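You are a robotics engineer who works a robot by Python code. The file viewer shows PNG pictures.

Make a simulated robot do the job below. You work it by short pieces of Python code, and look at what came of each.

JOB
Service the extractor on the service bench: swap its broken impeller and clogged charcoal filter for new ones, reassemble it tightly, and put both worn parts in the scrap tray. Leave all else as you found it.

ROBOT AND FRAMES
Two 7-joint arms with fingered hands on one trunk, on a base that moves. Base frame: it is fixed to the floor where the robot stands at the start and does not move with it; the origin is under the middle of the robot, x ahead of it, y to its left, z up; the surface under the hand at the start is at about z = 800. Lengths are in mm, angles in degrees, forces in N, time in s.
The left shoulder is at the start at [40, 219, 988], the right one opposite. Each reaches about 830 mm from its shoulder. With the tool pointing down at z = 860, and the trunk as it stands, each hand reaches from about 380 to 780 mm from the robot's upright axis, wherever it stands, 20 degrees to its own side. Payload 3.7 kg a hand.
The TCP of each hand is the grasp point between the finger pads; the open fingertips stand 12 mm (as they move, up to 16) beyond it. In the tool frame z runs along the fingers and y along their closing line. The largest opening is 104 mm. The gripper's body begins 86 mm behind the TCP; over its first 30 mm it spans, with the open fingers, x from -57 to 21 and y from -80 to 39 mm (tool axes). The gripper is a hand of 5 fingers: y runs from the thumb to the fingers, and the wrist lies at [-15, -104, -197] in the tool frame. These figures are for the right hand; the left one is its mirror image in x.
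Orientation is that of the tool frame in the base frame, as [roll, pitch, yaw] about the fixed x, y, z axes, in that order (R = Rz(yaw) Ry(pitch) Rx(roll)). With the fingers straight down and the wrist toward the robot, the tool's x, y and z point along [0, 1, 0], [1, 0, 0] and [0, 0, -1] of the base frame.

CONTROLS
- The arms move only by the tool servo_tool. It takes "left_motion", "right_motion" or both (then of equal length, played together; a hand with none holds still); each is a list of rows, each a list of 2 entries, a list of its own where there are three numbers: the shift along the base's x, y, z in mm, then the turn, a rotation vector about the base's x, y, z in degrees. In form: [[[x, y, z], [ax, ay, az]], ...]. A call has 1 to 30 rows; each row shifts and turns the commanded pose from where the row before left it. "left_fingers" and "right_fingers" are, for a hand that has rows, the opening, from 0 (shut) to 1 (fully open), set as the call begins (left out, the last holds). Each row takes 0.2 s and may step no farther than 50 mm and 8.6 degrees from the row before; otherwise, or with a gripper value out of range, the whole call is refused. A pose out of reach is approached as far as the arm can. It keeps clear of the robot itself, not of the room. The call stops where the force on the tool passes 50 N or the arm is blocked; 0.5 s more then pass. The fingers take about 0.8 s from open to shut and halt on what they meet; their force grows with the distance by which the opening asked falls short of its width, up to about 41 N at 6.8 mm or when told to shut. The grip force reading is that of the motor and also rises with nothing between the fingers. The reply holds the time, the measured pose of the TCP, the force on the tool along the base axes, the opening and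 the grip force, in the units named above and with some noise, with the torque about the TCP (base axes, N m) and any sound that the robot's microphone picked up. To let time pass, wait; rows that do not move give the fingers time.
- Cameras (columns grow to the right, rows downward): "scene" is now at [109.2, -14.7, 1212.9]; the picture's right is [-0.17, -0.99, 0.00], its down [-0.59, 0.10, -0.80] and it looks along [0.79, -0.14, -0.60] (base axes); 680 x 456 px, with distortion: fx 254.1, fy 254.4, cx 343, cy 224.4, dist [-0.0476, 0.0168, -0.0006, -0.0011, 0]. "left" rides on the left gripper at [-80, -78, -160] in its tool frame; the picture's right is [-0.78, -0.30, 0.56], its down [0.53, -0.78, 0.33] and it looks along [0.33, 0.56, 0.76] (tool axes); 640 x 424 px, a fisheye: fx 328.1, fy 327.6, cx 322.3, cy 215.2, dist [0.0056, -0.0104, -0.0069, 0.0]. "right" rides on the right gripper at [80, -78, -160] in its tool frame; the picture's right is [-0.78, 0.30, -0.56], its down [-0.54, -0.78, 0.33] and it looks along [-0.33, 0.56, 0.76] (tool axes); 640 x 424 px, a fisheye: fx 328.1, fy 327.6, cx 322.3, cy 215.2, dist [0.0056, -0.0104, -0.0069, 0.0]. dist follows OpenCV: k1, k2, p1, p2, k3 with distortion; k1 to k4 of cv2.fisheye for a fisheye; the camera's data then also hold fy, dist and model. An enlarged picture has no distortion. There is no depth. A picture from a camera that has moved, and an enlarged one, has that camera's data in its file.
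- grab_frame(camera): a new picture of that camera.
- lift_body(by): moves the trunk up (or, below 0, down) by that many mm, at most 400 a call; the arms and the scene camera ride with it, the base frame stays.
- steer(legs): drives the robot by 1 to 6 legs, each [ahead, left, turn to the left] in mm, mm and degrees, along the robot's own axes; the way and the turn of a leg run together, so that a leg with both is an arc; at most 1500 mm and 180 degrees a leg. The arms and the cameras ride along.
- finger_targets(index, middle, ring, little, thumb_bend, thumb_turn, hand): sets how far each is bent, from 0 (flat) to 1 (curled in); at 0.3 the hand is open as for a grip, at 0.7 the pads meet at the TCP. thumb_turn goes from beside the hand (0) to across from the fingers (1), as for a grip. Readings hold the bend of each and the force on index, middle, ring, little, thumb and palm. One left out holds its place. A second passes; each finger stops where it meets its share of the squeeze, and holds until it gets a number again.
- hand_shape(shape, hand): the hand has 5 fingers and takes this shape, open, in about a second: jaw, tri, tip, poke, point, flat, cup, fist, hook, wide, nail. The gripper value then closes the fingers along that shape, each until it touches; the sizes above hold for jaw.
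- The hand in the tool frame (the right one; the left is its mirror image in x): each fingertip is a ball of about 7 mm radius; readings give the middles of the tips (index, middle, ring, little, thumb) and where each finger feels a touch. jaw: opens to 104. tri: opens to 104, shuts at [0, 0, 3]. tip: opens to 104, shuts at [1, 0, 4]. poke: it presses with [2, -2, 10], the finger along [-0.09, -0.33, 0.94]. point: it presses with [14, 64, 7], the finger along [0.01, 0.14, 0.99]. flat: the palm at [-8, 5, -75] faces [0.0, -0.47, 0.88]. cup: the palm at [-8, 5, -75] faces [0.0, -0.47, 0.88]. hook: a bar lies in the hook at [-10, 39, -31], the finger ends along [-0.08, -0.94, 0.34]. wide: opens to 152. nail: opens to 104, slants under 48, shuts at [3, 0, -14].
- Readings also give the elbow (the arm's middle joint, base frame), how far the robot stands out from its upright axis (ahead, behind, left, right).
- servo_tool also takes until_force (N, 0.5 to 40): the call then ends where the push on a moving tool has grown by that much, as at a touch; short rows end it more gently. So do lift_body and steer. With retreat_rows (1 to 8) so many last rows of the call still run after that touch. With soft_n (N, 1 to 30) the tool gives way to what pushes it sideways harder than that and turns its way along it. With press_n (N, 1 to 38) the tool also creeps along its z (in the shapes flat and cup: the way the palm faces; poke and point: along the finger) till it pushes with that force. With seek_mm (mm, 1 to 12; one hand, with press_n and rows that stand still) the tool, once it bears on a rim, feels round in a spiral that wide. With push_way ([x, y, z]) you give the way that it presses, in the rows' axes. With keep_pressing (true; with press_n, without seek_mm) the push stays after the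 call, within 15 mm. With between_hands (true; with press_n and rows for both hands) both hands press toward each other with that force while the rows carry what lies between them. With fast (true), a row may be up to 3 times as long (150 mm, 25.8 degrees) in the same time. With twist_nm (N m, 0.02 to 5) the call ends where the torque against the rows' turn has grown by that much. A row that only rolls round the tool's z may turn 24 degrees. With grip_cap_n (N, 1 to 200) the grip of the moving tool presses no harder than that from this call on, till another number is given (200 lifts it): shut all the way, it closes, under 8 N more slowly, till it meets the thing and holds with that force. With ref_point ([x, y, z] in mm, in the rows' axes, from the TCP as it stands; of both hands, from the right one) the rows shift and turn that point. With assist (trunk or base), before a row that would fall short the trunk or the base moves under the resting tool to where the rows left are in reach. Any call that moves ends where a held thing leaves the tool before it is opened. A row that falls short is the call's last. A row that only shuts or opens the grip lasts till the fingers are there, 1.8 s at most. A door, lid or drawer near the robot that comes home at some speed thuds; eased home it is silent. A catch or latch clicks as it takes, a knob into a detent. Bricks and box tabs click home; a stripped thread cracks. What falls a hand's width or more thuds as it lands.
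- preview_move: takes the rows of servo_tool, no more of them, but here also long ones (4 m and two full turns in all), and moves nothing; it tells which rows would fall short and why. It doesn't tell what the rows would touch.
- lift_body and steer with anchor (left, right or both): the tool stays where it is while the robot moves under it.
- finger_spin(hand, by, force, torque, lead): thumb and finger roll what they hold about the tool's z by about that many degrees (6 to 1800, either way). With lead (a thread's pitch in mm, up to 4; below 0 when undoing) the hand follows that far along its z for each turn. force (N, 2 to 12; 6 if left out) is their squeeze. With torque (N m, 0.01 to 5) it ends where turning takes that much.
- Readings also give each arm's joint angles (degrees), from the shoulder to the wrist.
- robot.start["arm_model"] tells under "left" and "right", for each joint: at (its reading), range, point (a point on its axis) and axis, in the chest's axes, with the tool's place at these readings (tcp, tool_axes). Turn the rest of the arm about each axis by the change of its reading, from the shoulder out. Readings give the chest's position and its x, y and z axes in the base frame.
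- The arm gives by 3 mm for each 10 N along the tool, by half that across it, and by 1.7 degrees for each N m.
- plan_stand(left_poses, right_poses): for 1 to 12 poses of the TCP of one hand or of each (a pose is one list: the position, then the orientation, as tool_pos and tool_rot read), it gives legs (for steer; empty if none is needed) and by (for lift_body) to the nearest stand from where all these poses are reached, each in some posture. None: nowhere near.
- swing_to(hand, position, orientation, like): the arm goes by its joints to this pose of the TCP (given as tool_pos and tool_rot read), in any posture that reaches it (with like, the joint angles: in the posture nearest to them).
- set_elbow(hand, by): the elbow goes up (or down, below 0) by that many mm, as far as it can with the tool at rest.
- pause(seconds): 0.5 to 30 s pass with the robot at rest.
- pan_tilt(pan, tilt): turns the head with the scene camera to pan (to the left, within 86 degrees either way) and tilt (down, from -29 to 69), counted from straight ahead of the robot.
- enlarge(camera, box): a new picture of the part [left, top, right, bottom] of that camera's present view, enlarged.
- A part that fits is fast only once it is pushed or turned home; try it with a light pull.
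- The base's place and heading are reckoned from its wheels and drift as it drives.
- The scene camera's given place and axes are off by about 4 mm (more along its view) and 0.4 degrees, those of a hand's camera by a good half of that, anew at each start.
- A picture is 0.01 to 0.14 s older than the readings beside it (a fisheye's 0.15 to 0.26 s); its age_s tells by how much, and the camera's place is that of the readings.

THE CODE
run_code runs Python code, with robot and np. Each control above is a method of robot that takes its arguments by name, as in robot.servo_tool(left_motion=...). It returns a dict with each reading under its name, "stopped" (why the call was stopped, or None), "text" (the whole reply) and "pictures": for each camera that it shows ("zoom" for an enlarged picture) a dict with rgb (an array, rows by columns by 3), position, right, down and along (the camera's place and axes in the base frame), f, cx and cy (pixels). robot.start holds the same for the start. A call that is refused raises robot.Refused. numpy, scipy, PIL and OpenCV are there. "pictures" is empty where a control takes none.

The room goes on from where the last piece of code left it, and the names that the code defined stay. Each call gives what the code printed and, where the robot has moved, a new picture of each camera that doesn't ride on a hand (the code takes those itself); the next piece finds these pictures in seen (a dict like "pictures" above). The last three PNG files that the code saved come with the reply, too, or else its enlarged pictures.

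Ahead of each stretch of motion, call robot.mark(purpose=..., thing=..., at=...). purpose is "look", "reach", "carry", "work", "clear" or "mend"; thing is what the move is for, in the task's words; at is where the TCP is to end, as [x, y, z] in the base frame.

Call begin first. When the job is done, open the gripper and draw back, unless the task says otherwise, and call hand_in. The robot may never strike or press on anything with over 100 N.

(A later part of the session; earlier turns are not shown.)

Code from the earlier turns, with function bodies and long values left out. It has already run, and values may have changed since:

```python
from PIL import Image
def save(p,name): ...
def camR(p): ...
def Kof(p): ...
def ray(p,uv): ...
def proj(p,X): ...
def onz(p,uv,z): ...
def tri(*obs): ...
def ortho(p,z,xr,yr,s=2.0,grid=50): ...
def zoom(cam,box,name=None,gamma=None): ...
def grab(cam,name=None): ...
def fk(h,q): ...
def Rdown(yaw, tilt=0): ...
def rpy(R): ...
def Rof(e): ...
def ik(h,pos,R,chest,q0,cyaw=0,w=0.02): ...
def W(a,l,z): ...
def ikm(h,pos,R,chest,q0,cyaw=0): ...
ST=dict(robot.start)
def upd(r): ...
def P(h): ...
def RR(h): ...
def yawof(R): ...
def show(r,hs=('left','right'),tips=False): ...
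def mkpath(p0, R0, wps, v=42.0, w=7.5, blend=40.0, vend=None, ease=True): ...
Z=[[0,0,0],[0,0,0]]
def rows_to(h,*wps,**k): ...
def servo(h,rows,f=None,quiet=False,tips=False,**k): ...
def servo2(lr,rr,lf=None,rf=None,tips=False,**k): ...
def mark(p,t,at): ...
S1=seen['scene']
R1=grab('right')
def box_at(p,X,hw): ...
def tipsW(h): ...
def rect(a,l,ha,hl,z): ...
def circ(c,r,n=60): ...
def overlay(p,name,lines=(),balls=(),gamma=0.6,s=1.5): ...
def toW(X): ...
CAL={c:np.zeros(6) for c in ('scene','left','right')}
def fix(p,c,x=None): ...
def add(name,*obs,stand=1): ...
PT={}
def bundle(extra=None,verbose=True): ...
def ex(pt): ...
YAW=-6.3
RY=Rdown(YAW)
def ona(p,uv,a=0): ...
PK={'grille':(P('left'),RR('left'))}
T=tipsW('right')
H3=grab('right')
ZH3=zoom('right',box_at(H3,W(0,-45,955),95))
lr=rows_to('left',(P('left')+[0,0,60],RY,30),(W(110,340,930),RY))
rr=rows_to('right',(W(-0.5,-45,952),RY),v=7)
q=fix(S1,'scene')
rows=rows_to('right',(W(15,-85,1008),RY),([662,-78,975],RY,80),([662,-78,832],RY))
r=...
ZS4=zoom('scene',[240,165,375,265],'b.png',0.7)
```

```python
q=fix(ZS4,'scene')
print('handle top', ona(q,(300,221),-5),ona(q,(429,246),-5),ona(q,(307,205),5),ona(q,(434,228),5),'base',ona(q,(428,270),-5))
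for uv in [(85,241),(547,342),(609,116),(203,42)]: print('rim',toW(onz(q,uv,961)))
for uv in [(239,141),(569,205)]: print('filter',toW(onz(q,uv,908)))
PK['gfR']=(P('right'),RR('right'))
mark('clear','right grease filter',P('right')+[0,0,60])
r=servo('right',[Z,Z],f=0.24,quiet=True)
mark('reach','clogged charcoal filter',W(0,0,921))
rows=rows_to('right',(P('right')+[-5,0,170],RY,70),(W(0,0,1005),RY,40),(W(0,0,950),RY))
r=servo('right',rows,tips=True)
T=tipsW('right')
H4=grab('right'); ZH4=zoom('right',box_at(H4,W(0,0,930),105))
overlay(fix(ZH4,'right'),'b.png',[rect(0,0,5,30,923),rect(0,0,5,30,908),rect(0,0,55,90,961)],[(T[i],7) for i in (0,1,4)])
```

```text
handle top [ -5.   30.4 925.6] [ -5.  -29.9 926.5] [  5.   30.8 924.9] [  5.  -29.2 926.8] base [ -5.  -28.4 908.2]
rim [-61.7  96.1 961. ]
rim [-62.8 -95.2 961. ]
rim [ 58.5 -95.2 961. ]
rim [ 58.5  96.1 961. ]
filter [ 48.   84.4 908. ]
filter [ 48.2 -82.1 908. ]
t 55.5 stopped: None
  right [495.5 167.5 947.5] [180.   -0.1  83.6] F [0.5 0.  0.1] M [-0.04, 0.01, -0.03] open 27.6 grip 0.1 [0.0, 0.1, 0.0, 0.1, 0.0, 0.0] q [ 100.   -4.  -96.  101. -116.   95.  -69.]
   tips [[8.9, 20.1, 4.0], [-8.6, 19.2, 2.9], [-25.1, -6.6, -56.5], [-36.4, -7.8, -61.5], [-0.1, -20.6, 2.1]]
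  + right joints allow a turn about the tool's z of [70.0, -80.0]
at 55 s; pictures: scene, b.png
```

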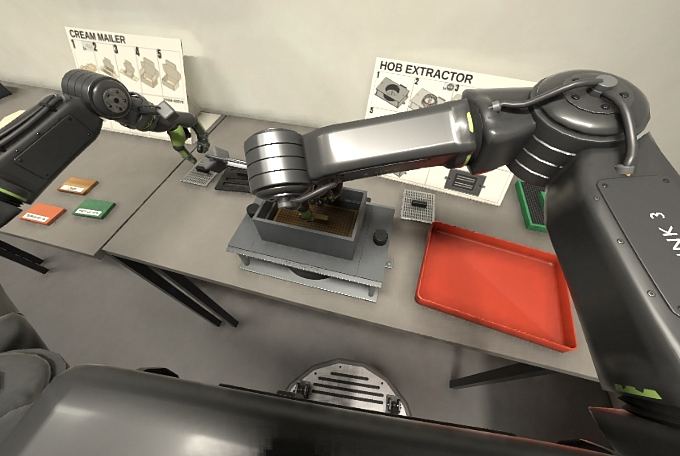

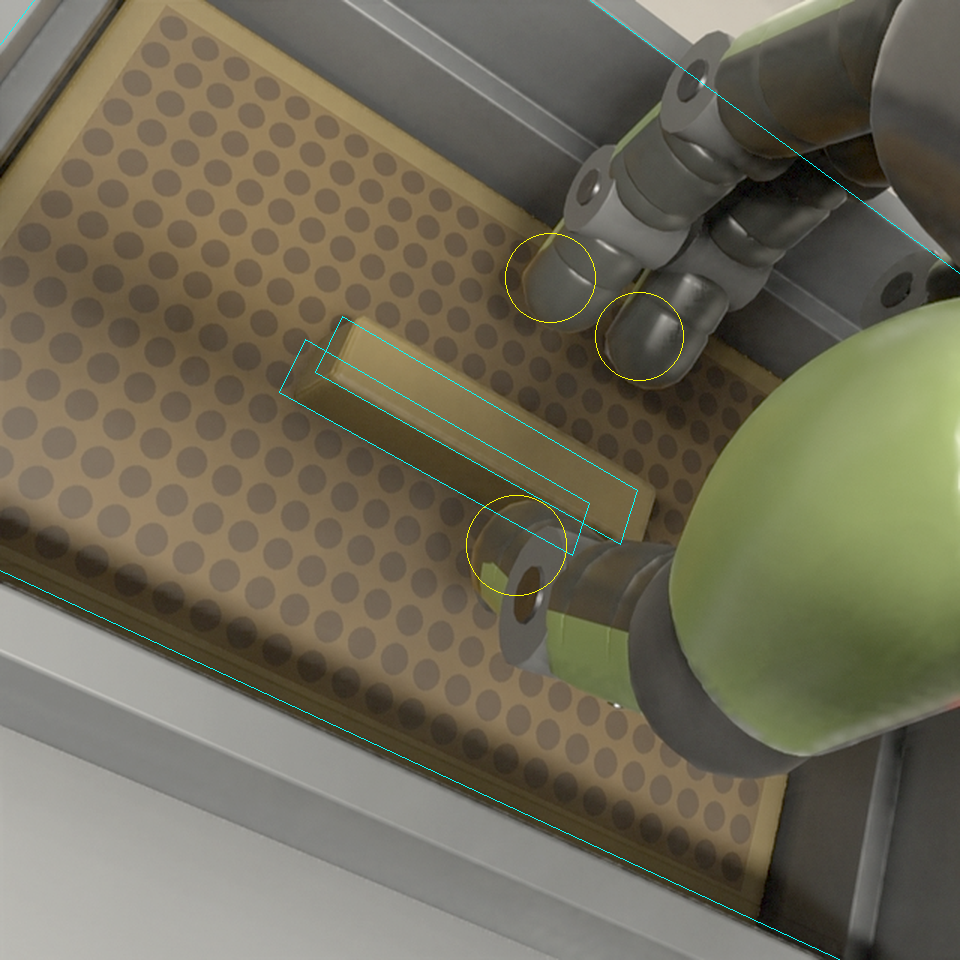

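```python
add(T[0],('right',ZH4,(567/1.5,288/1.5))); add(T[1],('right',ZH4,(652/1.5,345/1.5)))
add('chFL',('scene',ZS4,(307,205)),('right',ZH4,(358/1.5,317/1.5)))
add('chFR',('scene',ZS4,(434,228)),('right',ZH4,(655/1.5,492/1.5)))
add('chNL',('scene',ZS4,(300,221)),('right',ZH4,(330/1.5,374/1.5)))
r=servo('right',rows_to('right',(W(0,0,922.5),RY),v=6),until_force=3)
mark('work','clogged charcoal filter',P('right'))
r=servo('right',[Z,Z,Z],f=0.0,grip_cap_n=18,tips=True)
G_cf=(P('right'),RR('right')); print(toW(P('right')))
Hcf0=zoom('right',[100,150,400,420],'a.png',0.6)
if r['right_opening']>4:
    mark('carry','clogged charcoal filter',[470,-300,840])
    r=servo('right',[[[0,0,d],[0,0,0]] for d in (2,4,7,10,12,14,14,14,10)],tips=True,until_force=12)
    Hcf1=zoom('right',[100,150,400,420],'b.png',0.6)
```

```text
t 57.3 stopped: None
  right [495.3 169.8 925.1] [179.9  -0.1  83.6] F [-0.4 -0.8 -0.7] M [-0.01, 0.0, -0.03] open 26.8 grip 0.1 [0.0, 1.0, 0.0, 0.0, 0.0, 0.0] q [  96.   -4.  -96.  101. -120.   97.  -69.]
  + right_touch [None, [-9.2, 54.6, -31.5], None, None, None]
  + right joints allow a turn about the tool's z of [70.0, -80.0]
t 59.2 stopped: None
  right [495.5 169.8 924.8] [180.   -0.1  83.6] F [0.3 0.2 0.7] M [0.01, -0.02, -0.01] open 4.2 grip 17.8 [8.9, 8.0, 0.0, 0.1, 16.5, 0.0] q [  96.   -4.  -96.  101. -120.   97.  -69.]
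   tips [[8.4, 9.2, 3.4], [-8.8, 10.0, 3.6], [-25.2, -5.9, -62.4], [-36.5, -7.0, -68.2], [0.2, -12.2, 3.1]]
  + left_mean force [-0.05, -0.09, -0.26]
  + right_mean force [0.2, -0.04, 0.07]
  + right_touch [[8.6, 4.9, 3.8], [-9.5, 5.3, 4.0], None, None, [-0.9, -5.8, 2.9]]
  + right joints allow a turn about the tool's z of [70.0, -80.0]
[ -1.3   1.5 924.8]
t 63.4 stopped: None
  right [ 496.4  168.3 1012. ] [180.   -0.1  83.7] F [-0.5  0.8 -3.5] M [-0.02, -0.01, 0.01] open 4.2 grip 18.3 [8.4, 7.8, 0.0, 0.1, 16.3, 0.1] q [ 106.   -3.  -89.   99. -109.   99.  -74.]
   tips [[8.4, 9.2, 3.4], [-8.4, 10.0, 4.3], [-24.4, -5.1, -64.9], [-36.6, -5.6, -70.1], [0.2, -12.2, 3.1]]
  + right_touch [[9.7, 4.8, 3.8], [-9.2, 5.3, 3.8], None, None, [-0.1, -7.8, 2.9]]
  + right joints allow a turn about the tool's z of [60.0, -80.0]
at 63 s; pictures: scene, a.png, b.png
```

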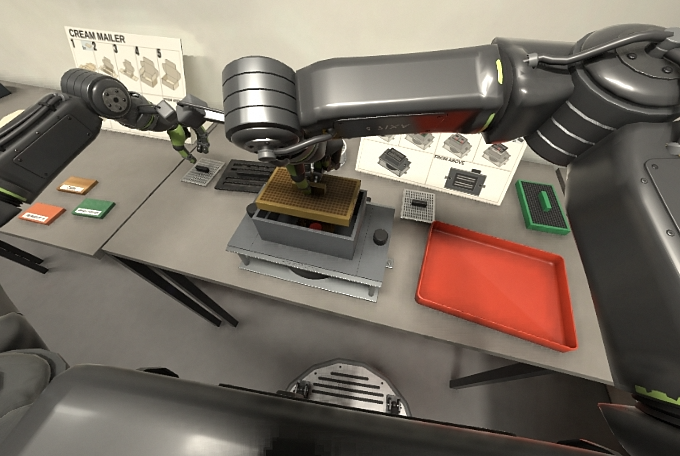

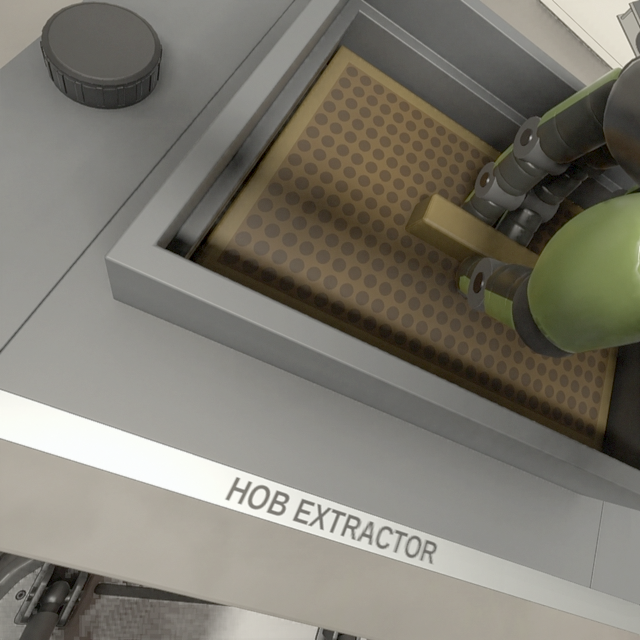

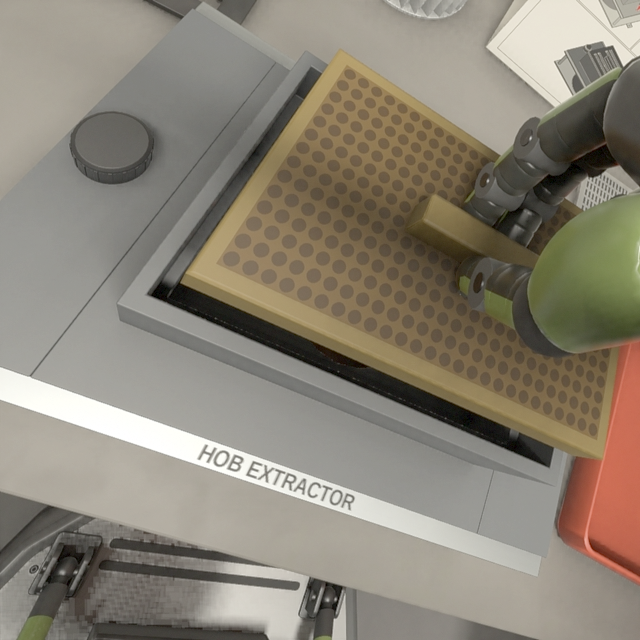

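```python
TC=np.array([462.,-225.]); ts=np.array([0.205,0.979])
pt=np.r_[TC-78*ts,0]
mark('carry','clogged charcoal filter',pt+[0,0,838])
rows=rows_to('right',(W(0,-60,1020),Rdown(8)),(pt+[0,0,1005],Rdown(70),90),(pt+[0,0,900],Rdown(78.2)),(pt+[0,0,858],Rdown(78.2)),w=8)
print(len(rows)); print(robot.preview_move(right_motion=rows)['text'])
```

```text
17
right hand would fall short: row 10, 11, 12, 13, 14, 15 (row 10: joint 7 at its end (1 is at the shoulder); short by 39.0 mm and 6.0 degrees; another posture of the arm reaches the last pose; with assist the robot looks for a place from which the rows are in reach)
right fingertips at the last pose, as now bent (base frame): [[438.0, -290.0, 854.0], [455.0, -293.0, 854.0], [469.0, -311.0, 923.0], [480.0, -315.0, 928.0], [443.0, -313.0, 855.0]]
at 63 s; pictures: scene
```

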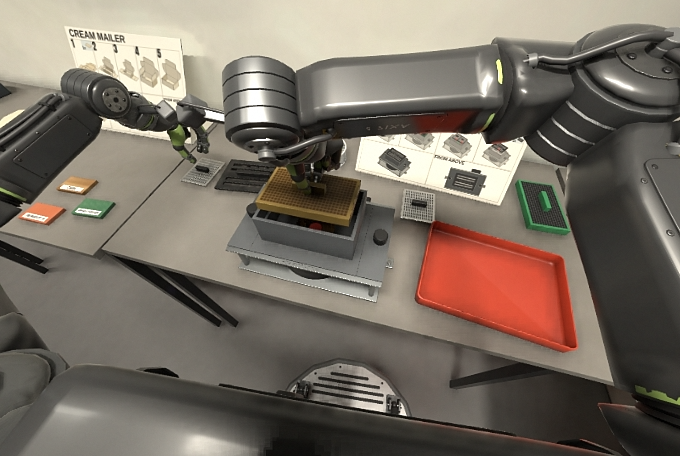

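```python
for s,yw in ((-78,-101.8),(78,78.2),(78,-101.8)):
    pt=np.r_[TC+s*ts,0]
    rows=rows_to('right',(W(0,-60,1020),Rdown(YAW+(yw-YAW)*.15)),(pt+[0,0,1005],Rdown(YAW+(yw-YAW)*.8),90),(pt+[0,0,900],Rdown(yw)),(pt+[0,0,840],Rdown(yw)),w=8)
    print(s,yw,len(rows)); print(robot.preview_move(right_motion=rows)['text'])
    ch=np.array(ST['chest position']); print(ikm('right',pt+[0,0,840],Rdown(yw),ch,np.array(ST['right_joint angles'])))
```

```text
-78 -101.8 18
every row is in reach
right fingertips at the last pose, as now bent (base frame): [[453.0, -311.0, 835.0], [436.0, -309.0, 836.0], [422.0, -290.0, 905.0], [411.0, -287.0, 910.0], [448.0, -289.0, 836.0]]
(array([ 104.6,   56.8, -127.5,  120.4, -105.5,  100.2,  -14.5]), np.float64(0.004935064660725176), np.float64(14.830014736424872))
78 78.2 15
right hand would fall short: row 9, 10, 11, 12 (row 9: joint 7 at its end (1 is at the shoulder); short by 11.0 mm and 3.0 degrees; another posture of the arm reaches the last pose; with assist the robot looks for a place from which the rows are in reach)
right fingertips at the last pose, as now bent (base frame): [[471.0, -138.0, 836.0], [487.0, -140.0, 836.0], [501.0, -158.0, 905.0], [512.0, -162.0, 910.0], [475.0, -160.0, 837.0]]
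(array([ 116.4,   52.6, -147. ,  126.5, -113.4,   17.4, -172. ]), np.float64(69.89290855404133), np.float64(2.842170943040401e-14))
78 -101.8 16
every row is in reach
right fingertips at the last pose, as now bent (base frame): [[485.0, -159.0, 836.0], [468.0, -156.0, 836.0], [454.0, -138.0, 905.0], [443.0, -134.0, 910.0], [480.0, -136.0, 837.0]]
(array([ 104.4,   25.1, -126.2,  109.2,  -85.9,   94.7,    0.5]), np.float64(0.0019127155164128024), np.float64(20.255799752196552))
at 63 s; pictures: scene
```

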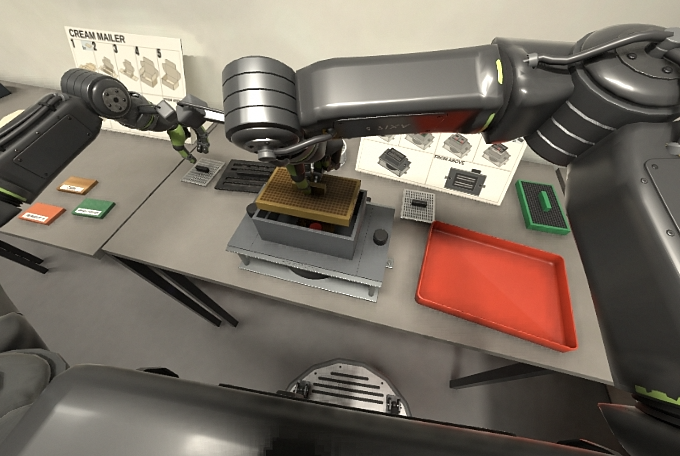

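```python
add('kL',('scene',ZS4,(88,193)),('right',Hcf0,(101,40)),('right',Hcf1,(112,140)))
add('rimNL',('scene',ZS4,(85,241)),('right',Hcf0,(106,259)),('right',Hcf1,(117,305)))
add('rimFL',('scene',ZS4,(203,42)),('right',Hcf1,(306,52)))
DR=bundle(ex,verbose=False)
for c in CAL: print(c,np.round(CAL[c],2).tolist())
for n in ('kL','kR','rimNL','rimFL','rimNR','rimFR','hub','screw','dFR','dNL','chFL','chFR','chNL'): print(n,toW(PT[n]))
a=ortho(fix(S1,'scene'),830,(300,620),(-430,-20),s=1.6); b=ortho(fix(R1,'right'),830,(300,620),(-430,-20),s=1.6)
Image.fromarray(np.hstack([np.array(a),np.array(b)])).save('a.png')
```

```text
scene [1.39, -4.41, 4.21, 0.1, -0.22, -0.1]
left [-0.36, -3.69, 0.37, -0.16, -0.07, -0.0]
right [-2.25, -0.18, 1.06, -0.08, 0.02, 0.05]
kL [ -0.3 142.7 906.9]
kR [  -1.3 -138.5  908.8]
rimNL [-61.9  96.7 961.4]
rimFL [ 60.   97.5 959.6]
rimNR [-61.7 -94.4 960.2]
rimFR [ 58.6 -94.4 960.3]
hub [320.4  78.9 840.9]
screw [  -0.3 -170.3  804.6]
dFR [  98.7 -158.2  883.6]
dNL [-100.6  160.5  884.6]
chFL [  4.7  30.7 926.5]
chFR [  4.8 -28.7 927.4]
chNL [ -5.3  30.7 926.3]
at 63 s; pictures: a.png
```

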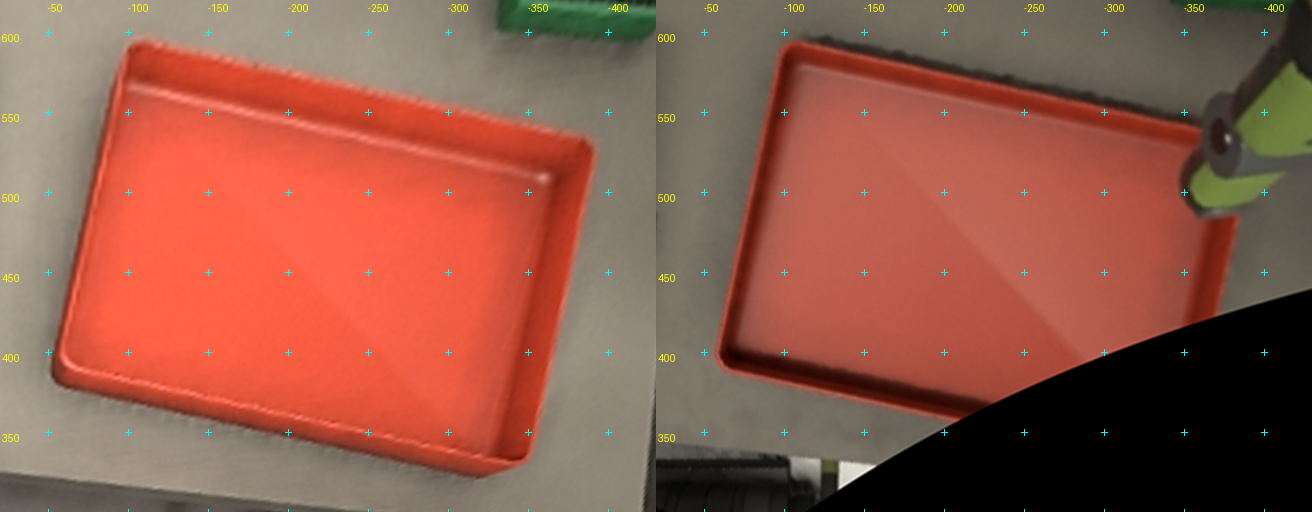

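```python
C=W(-0.8,1.3,0)[:2]
TC=np.array([462.,-224.5]); ts=np.array([0.216,0.976]); yw=-102.5
pt=np.r_[TC-80*ts,0]
mark('carry','clogged charcoal filter',pt+[0,0,840])
r=upd(robot.hand_shape(shape='tip',hand='left')); print(r['left_fingertips'])
rr=rows_to('right',(W(0,-60,1020),Rdown(YAW+(yw-YAW)*.15)),(pt+[0,0,1005],Rdown(YAW+(yw-YAW)*.8),90),(pt+[0,0,900],Rdown(yw)),(pt+[0,0,856],Rdown(yw)),w=8)
lr=[Z]*7+rows_to('left',(W(0,165,975),RY,40),(W(0,141,935),RY))
r=servo2(lr,rr,lf=0.48,tips=True)
if not r['stopped']:
    r=servo('right',[[[0,0,-3],[0,0,0]]]*9,until_force=5,tips=True)
grab('right','a.png')
TL=tipsW('left'); H5=grab('left'); ZH5=zoom('left',box_at(H5,W(0,141,915),80))
overlay(fix(ZH5,'left'),'b.png',[circ(W(0,140.5,908),15),circ(W(0,140.5,889),15)],[(TL[i],7) for i in (0,4)])
```

```text
[[-1.0, 57.1, 3.0], [9.7, -4.3, -42.4], [24.6, -7.5, -54.8], [35.9, -7.8, -62.2], [-0.2, -59.2, 1.1]]
t 69.0 stopped: None
  left [510.8 310.1 935.4] [179.9  -0.3  84. ] F [0.4 0.2 0.2] M [0.02, 0.02, 0.0] open 50.0 grip 0.0 [0.0, 0.0, 0.0, 0.1, 0.0, 0.0] q [ 60.  71. -55. 132.  58. -77.  52.]
   tips [[-0.2, 31.4, 3.3], [9.0, -4.0, -47.0], [24.6, -7.5, -54.8], [35.9, -7.8, -62.2], [0.7, -33.1, 3.1]]
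  right [ 444.6 -301.9  857.4] [-180.     0.   -12.5] F [ 0.3  0.5 -2.5] M [-0.01, 0.01, 0.01] open 4.3 grip 18.0 [8.8, 9.0, 0.1, 0.1, 17.5, 0.0] q [ 112.   55. -133.  121. -101.   98.  -14.]
   tips [[8.4, 9.2, 3.4], [-8.4, 10.0, 4.3], [-25.1, -4.0, -66.9], [-36.8, -6.0, -70.1], [-0.1, -10.8, 2.8]]
  + right_touch [[8.5, 4.8, 4.3], [-8.1, 5.4, 3.6], None, None, [0.1, -6.9, 2.5]]
  + left joints allow a turn about the tool's z of [220.0, -110.0]
  + right joints allow a turn about the tool's z of [220.0, -120.0]
t 71.1 stopped: stopped in row 8 (right hand): the force on the tool changed by as much as was asked; the commanded pose now lies on the row's line, as far along as the tool got
  right [ 444.9 -302.5  840.3] [-180.     0.   -12.5] F [ 0.3 -0.1 -2.3] M [-0.02, -0.01, 0.01] open 4.1 grip 17.9 [8.5, 8.7, 0.0, 0.0, 17.4, 0.0] q [ 108.   55. -131.  121. -104.   99.  -13.]
   tips [[8.4, 9.2, 3.4], [-7.0, 8.6, 4.7], [-25.1, -4.0, -66.9], [-36.8, -6.0, -70.1], [1.2, -12.5, 3.4]]
  + right_touch [[9.1, 4.8, 3.9], [-7.7, 5.0, 4.0], None, None, [1.4, -6.5, 3.0]]
  + right joints allow a turn about the tool's z of [220.0, -120.0]
  + stopped in row 8 (right hand) the force on the tool changed by as much as was asked; the commanded pose now lies on the row's line, as far along as the tool got
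at 71 s; pictures: scene, a.png, b.png
```

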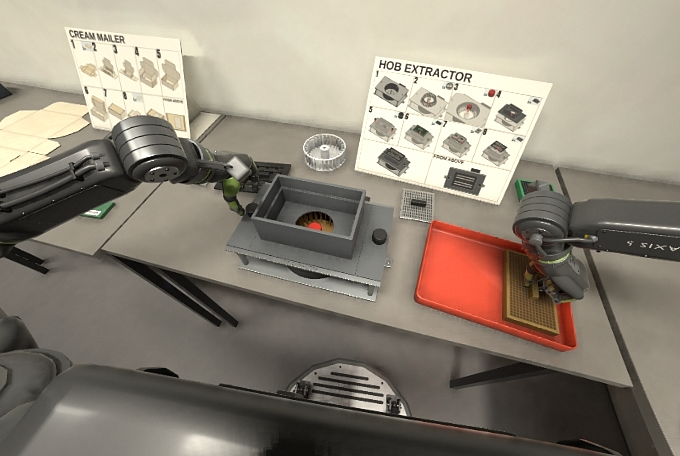

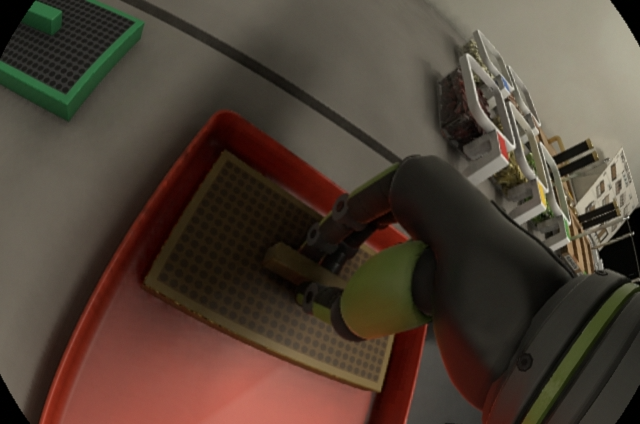

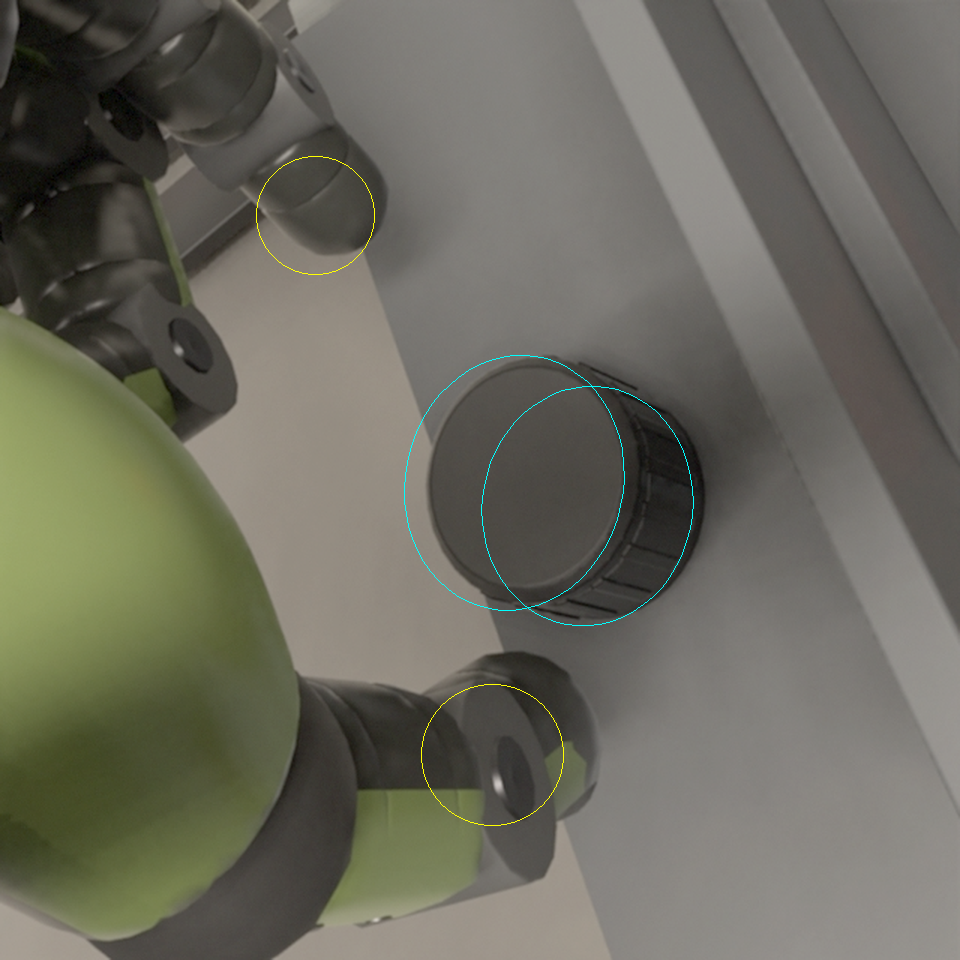

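```python
mark('clear','clogged charcoal filter',P('right')+[0,0,70])
r=servo('right',[[[0,0,-1],[0,0,0]],Z,Z],f=0.27,quiet=True)
mark('reach','cover knobs',W(0,-140.5,904))
rr=rows_to('right',(P('right')+[0,0,50],RR('right'),20),(P('right')+[10,60,130],Rdown(-75),60),(W(0,-160,985),Rdown(-15),40),(W(0,-141,965),RY),w=8)
lr=rows_to('left',(W(0,140.5,903.5),RY),v=6)
r=servo2(lr,rr)
r=upd(robot.hand_shape(shape='tip',hand='right'))
r=servo('right',rows_to('right',(W(0,-140.5,932),RY),v=15),f=0.48,tips=True)
TR=tipsW('right'); H6=grab('right'); ZH6=zoom('right',box_at(H6,W(0,-141,915),80))
overlay(fix(ZH6,'right'),'b.png',[circ(W(0,-140.5,908),15),circ(W(0,-140.5,889),15)],[(TR[i],7) for i in (0,4)])
KL0=zoom('left',[260,190,420,350],'a.png',0.6)
```

```text
t 75.9 stopped: None
  left [512.9 310.9 903.6] [179.9  -0.2  84. ] F [ 0.1  0.7 -0.5] M [0.0, 0.01, 0.03] open 50.0 grip 0.1 [0.0, 0.0, 0.0, 0.0, 0.1, 0.1] q [ 55.  71. -57. 132.  52. -74.  53.]
  right [481.3  29.8 964.6] [-179.9    0.5   83.5] F [-0.3 -0.4  0.1] M [0.02, 0.04, 0.0] open 30.4 grip 0.0 [0.0, 0.0, 0.0, 0.0, 0.0, 0.1] q [ 116.   18. -107.  126. -109.   84.  -65.]
  + left joints allow a turn about the tool's z of [220.0, -110.0]
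  + right joints allow a turn about the tool's z of [290.0, -70.0]
t 78.4 stopped: None
  right [479.9  28.7 931.4] [179.7  -0.1  83.9] F [-0.3  0.2  0.4] M [0.03, 0.01, 0.02] open 46.4 grip 0.0 [0.0, 0.0, 0.0, 0.1, 0.1, 0.0] q [ 112.   18. -110.  127. -115.   83.  -61.]
   tips [[0.0, 30.4, 4.4], [-9.0, -3.1, -46.6], [-24.7, -7.9, -55.9], [-35.7, -8.1, -62.5], [-0.8, -30.6, 3.3]]
  + right joints allow a turn about the tool's z of [280.0, -70.0]
at 78 s; pictures: scene, b.png, a.png
```

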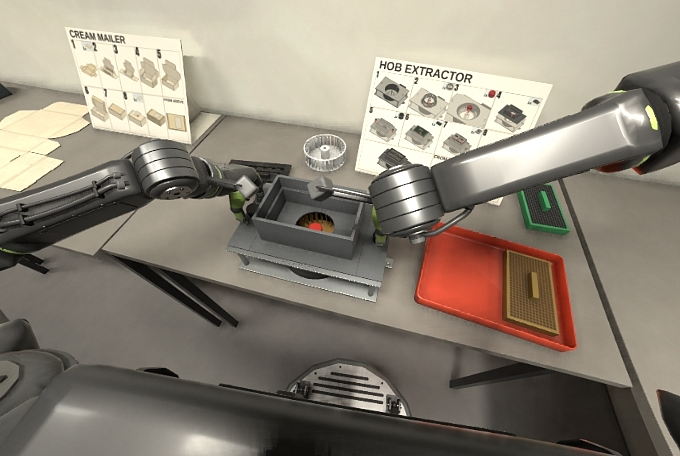

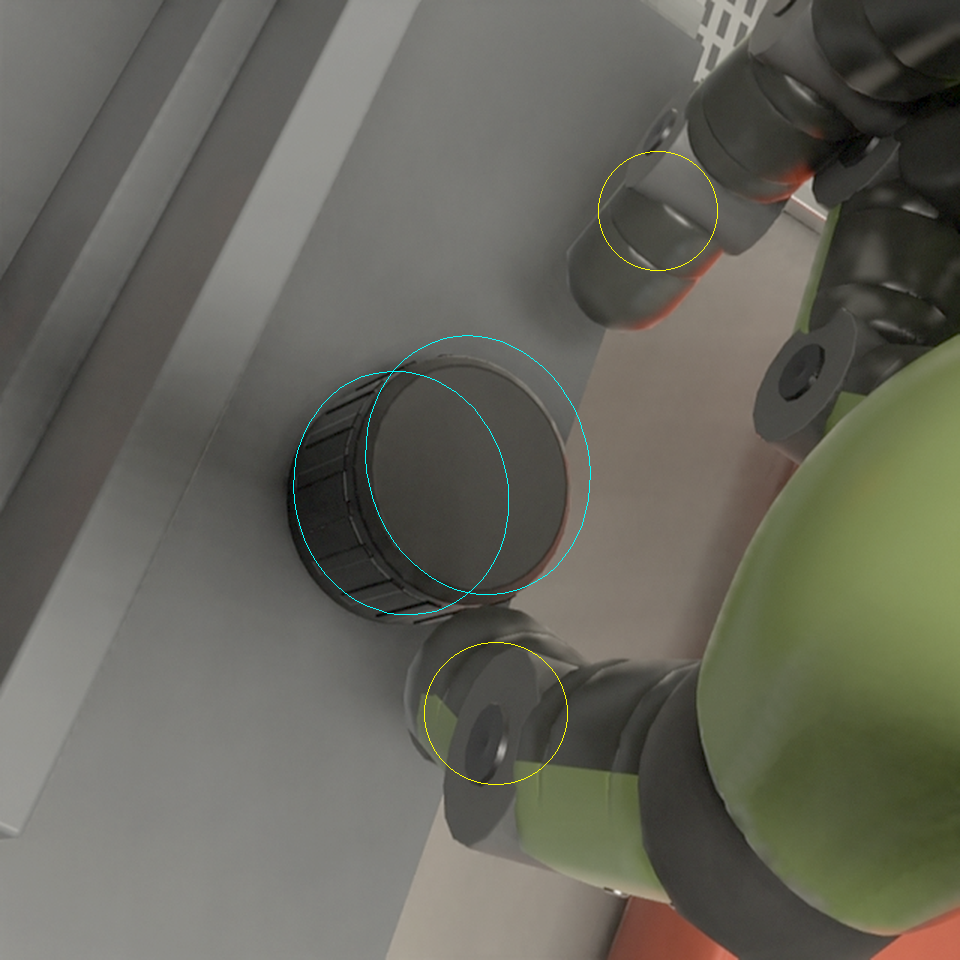

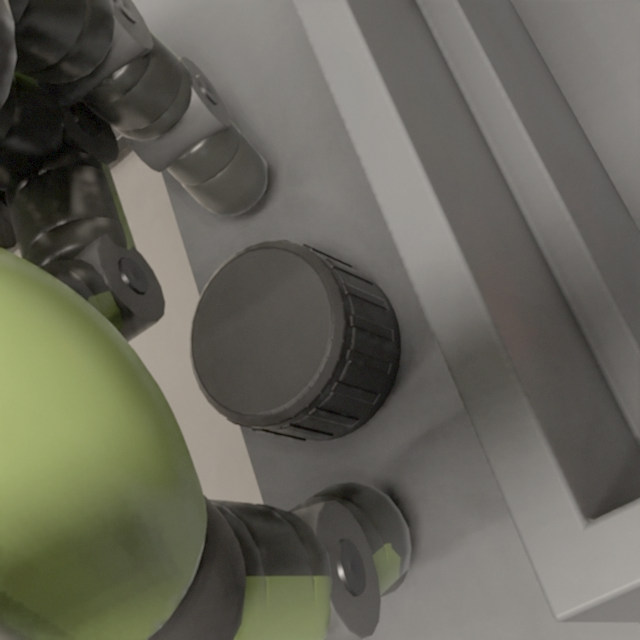

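```python
mark('work','left cover knob',P('left'))
r=upd(robot.finger_spin(hand='left',by=-180,force=10,lead=-1.5)); print(r['text'])
KL1=zoom('left',[260,190,420,350],'a.png',0.6)
```

```text
t: 127.8
left_tool_pos: [509.5, 321.8, 905.1]
left_tool_rot: [-177.5, -0.4, -158.7]
left_contact_force: [2.1, 1.6, -0.2]
left_moment: [0.05, -0.01, 0.02]
left_opening: 16.2
left_finger_force: 5.7
left_shape: tip
left_bend: [0.68, 0.99, 1.0, 1.0, 0.55, 1.0]
left_finger forces: [6.9, 0.0, 0.1, 0.0, 5.8, 0.1]
left_fingertips: [[-1.8, 4.9, 5.3], [8.3, -2.5, -56.9], [24.8, -4.6, -63.4], [37.5, -6.4, -68.8], [0.5, -32.7, 3.6]]
left_touch: [[-0.1, 1.4, 4.2], -, -, -, [2.7, -27.1, 1.7]]
left_joint angles: [109.0, 39.0, -119.0, 104.9, 95.9, -104.7, 171.8]
left_elbow: [373.9, 459.7, 1200.6]
right_tool_pos: [480.3, 28.9, 931.3]
right_tool_rot: [179.7, -0.1, 83.9]
right_contact_force: [-0.3, 0.2, -1.3]
right_moment: [0.0, -0.01, -0.03]
right_opening: 49.4
right_finger_force: 0.0
right_shape: tip
right_bend: [0.51, 0.93, 0.95, 0.96, 0.52, 1.0]
right_finger forces: [0.1, 0.0, 0.0, 0.0, 0.0, 0.0]
right_fingertips: [[-0.3, 32.1, 4.9], [-9.0, -3.1, -46.6], [-24.7, -7.9, -55.9], [-35.3, -8.8, -61.6], [0.5, -33.4, 2.1]]
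right_joint angles: [112.6, 17.6, -110.2, 127.0, -114.8, 82.9, -60.9]
right_elbow: [414.9, -241.7, 1239.8]
trunk travel left (down, up): [-366.0, 105.0]
robot x, y, heading: [90.6, 52.2, -0.1]
stands out: [498.0, 365.0, 482.0, 366.0]
chest position: [90.8, 54.1, 1129.2]
chest axes: [[1.0, -0.0009, -0.0025], [0.0009, 1.0, -0.0009], [0.0025, 0.0009, 1.0]]
head pan, tilt: [7.9, 53.9]
fingers rolled: -92.0
strokes: 4
stopped: the arm has no room for the strokes
at 128 s; pictures: scene, a.png
```

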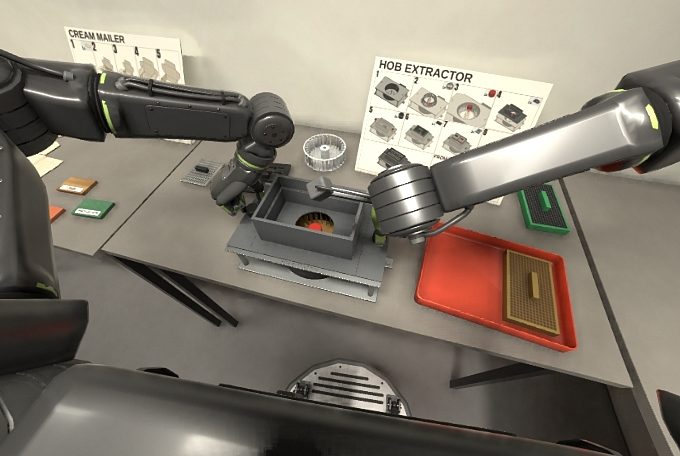

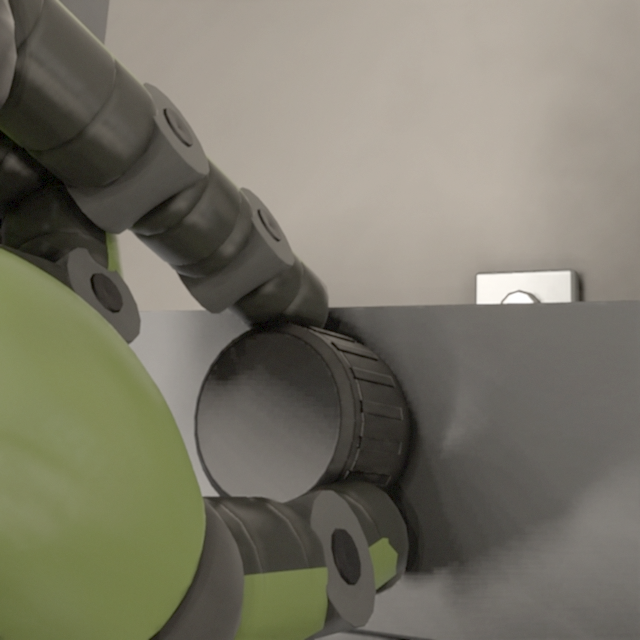

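```python
zoom('scene',[205,160,305,240],'a.png',0.6)
zoom('right',[0,120,200,330],'b.png',0.6)
grab('left','c.png')
print(tipsW('left'), [toW(x) for x in tipsW('left')[[0,4]]], toW(P('left')))
```

```text
[[509.4 326.8 899.6]
 [502.1 318.9 962.1]
 [487.5 311.2 968.8]
 [476.2 305.2 974.4]
 [520.9 291.  902.9]] [array([ -3.8, 157.7, 899.6]), array([ 11.5, 123.5, 902.9])] [ -3.2 152.8 905.1]
at 128 s; pictures: a.png, b.png, c.png
```

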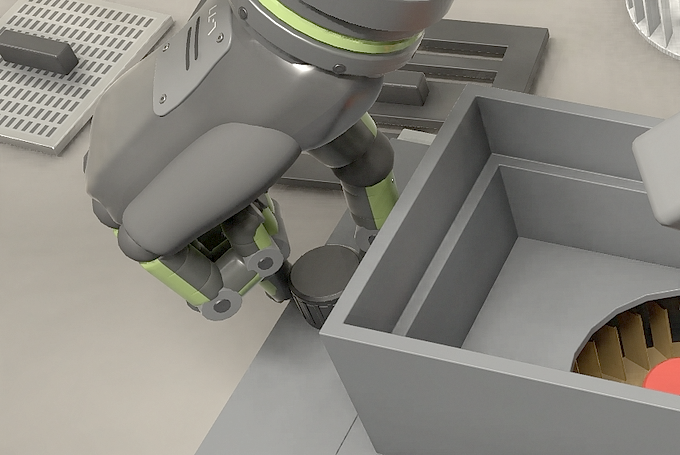

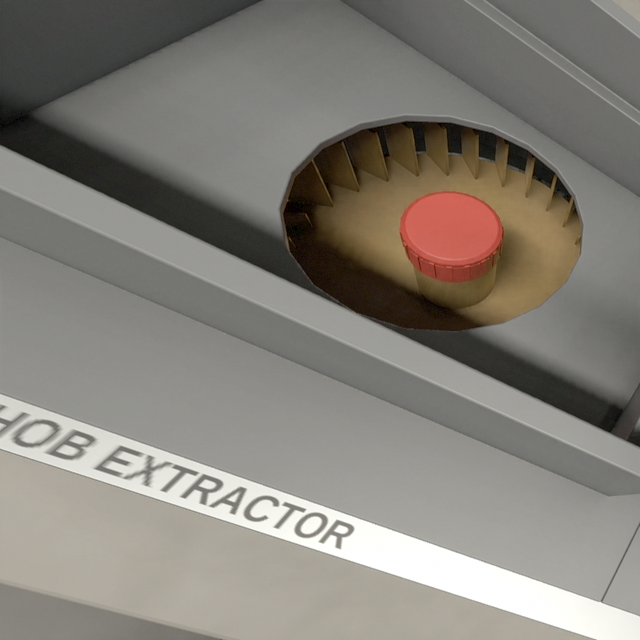

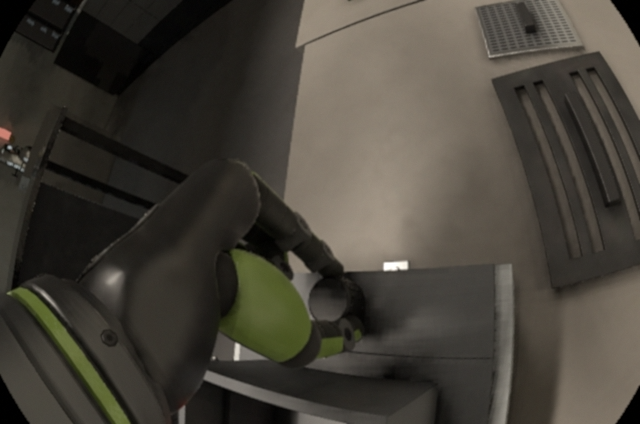

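```python
ZK=zoom('scene',[225,190,280,230])
def over2(p,c,name,lines,s=1.5,g=0.5): overlay(fix(p,c),name,lines,(),g,s)
over2(ZK,'scene','a.png',[circ(W(0,140.5,907),15),rect(0,0,60.5,95.5,960.5)],s=1.6)
over2(ZS4,'scene','b.png',[circ(W(0,140.5,907),15),rect(0,0,60.5,95.5,960.5)],s=1)
im=Image.open('b.png').crop((20,140,200,290)).resize((1080,900),Image.LANCZOS); im.save('b.png')
```

```text
at 128 s; pictures: a.png, b.png
```

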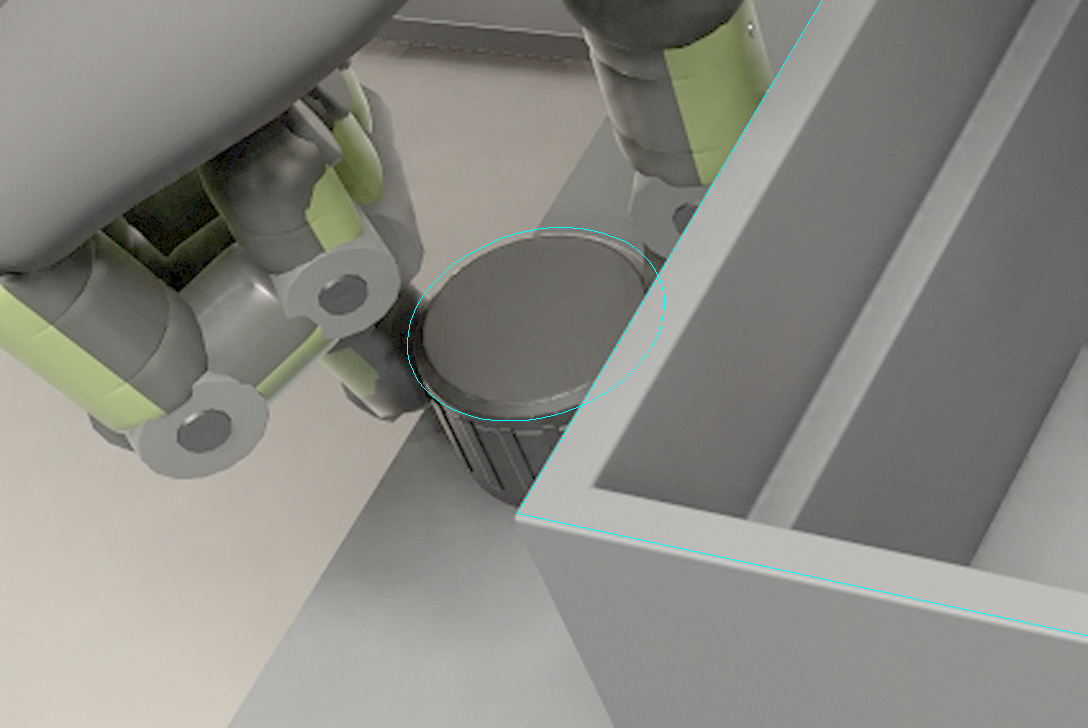

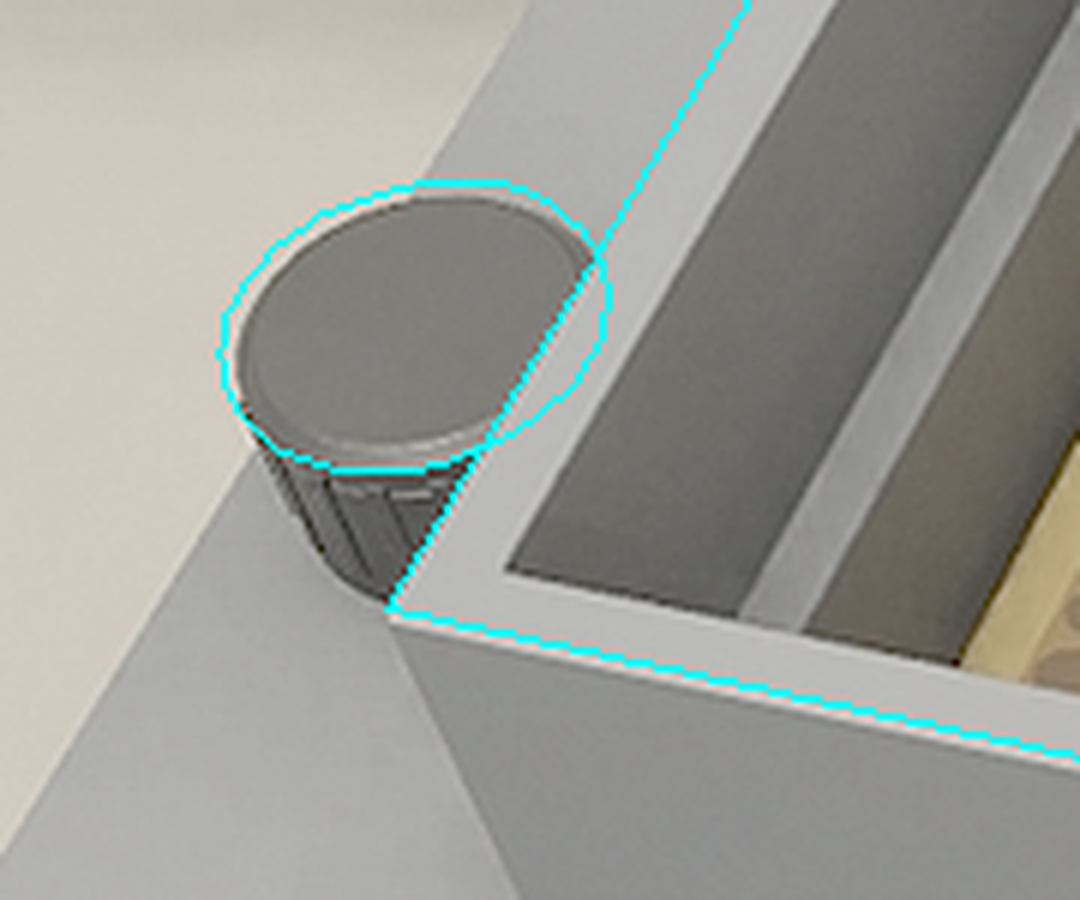

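```python
KZ=903.5
mark('mend','left cover knob',W(0,140.5,KZ))
p=P('left')
rows=[Z]+rows_to('left',(p+[0,0,20],RR('left'),8),(W(0,160,928),Rdown(75),10),(W(0,150,928),Rdown(0),10),(W(0,141,925),Rdown(YAW-25),8),(W(0,140.5,920),Rdown(YAW-30)),w=8.4)
print(len(rows),robot.preview_move(left_motion=rows)['text'])
r=servo('left',rows,f=0.58)
if not r['stopped']:
    r=servo('left',rows_to('left',(W(0,140.5,KZ),Rdown(YAW-34)),v=8),f=0.42,tips=True)
print(toW(P('left')))
zoom('scene',[205,160,305,240],'a.png',0.6); zoom('left',[260,190,420,350],'b.png',0.6);
```

```text
22 every row is in reach
left fingertips at the last pose, as now bent (base frame): [[515.0, 305.0, 915.0], [515.0, 318.0, 977.0], [523.0, 333.0, 984.0], [529.0, 343.0, 989.0], [486.0, 329.0, 917.0]]
t 133.8 stopped: None
  left [512.1 310.1 922.3] [-179.9    0.3   53.5] F [ 0.3 -0.7 -0.5] M [-0.02, 0.01, -0.01] open 61.1 grip 0.0 [0.1, 0.0, 0.1, 0.1, 0.0, 0.0] q [ 117.   76. -122.  123.   85.  -45.   12.]
  + left joints allow a turn about the tool's z of [190.0, -160.0]
t 135.3 stopped: None
  left [510.9 307.9 901. ] [-179.9    0.    49.7] F [-0.8  0.2  0.5] M [-0.02, 0.01, 0.02] open 42.9 grip 0.1 [0.0, 0.0, 0.1, 0.0, 0.0, 0.0] q [ 114.   75. -123.  122.   86.  -42.    7.]
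   tips [[-0.4, 27.7, 3.9], [9.2, -3.8, -46.9], [24.3, -7.3, -54.8], [36.7, -8.6, -61.3], [-0.3, -29.5, 2.5]]
  + left joints allow a turn about the tool's z of [190.0, -140.0]
[ -0.3 139.1 901. ]
at 135 s; pictures: scene, a.png, b.png
```

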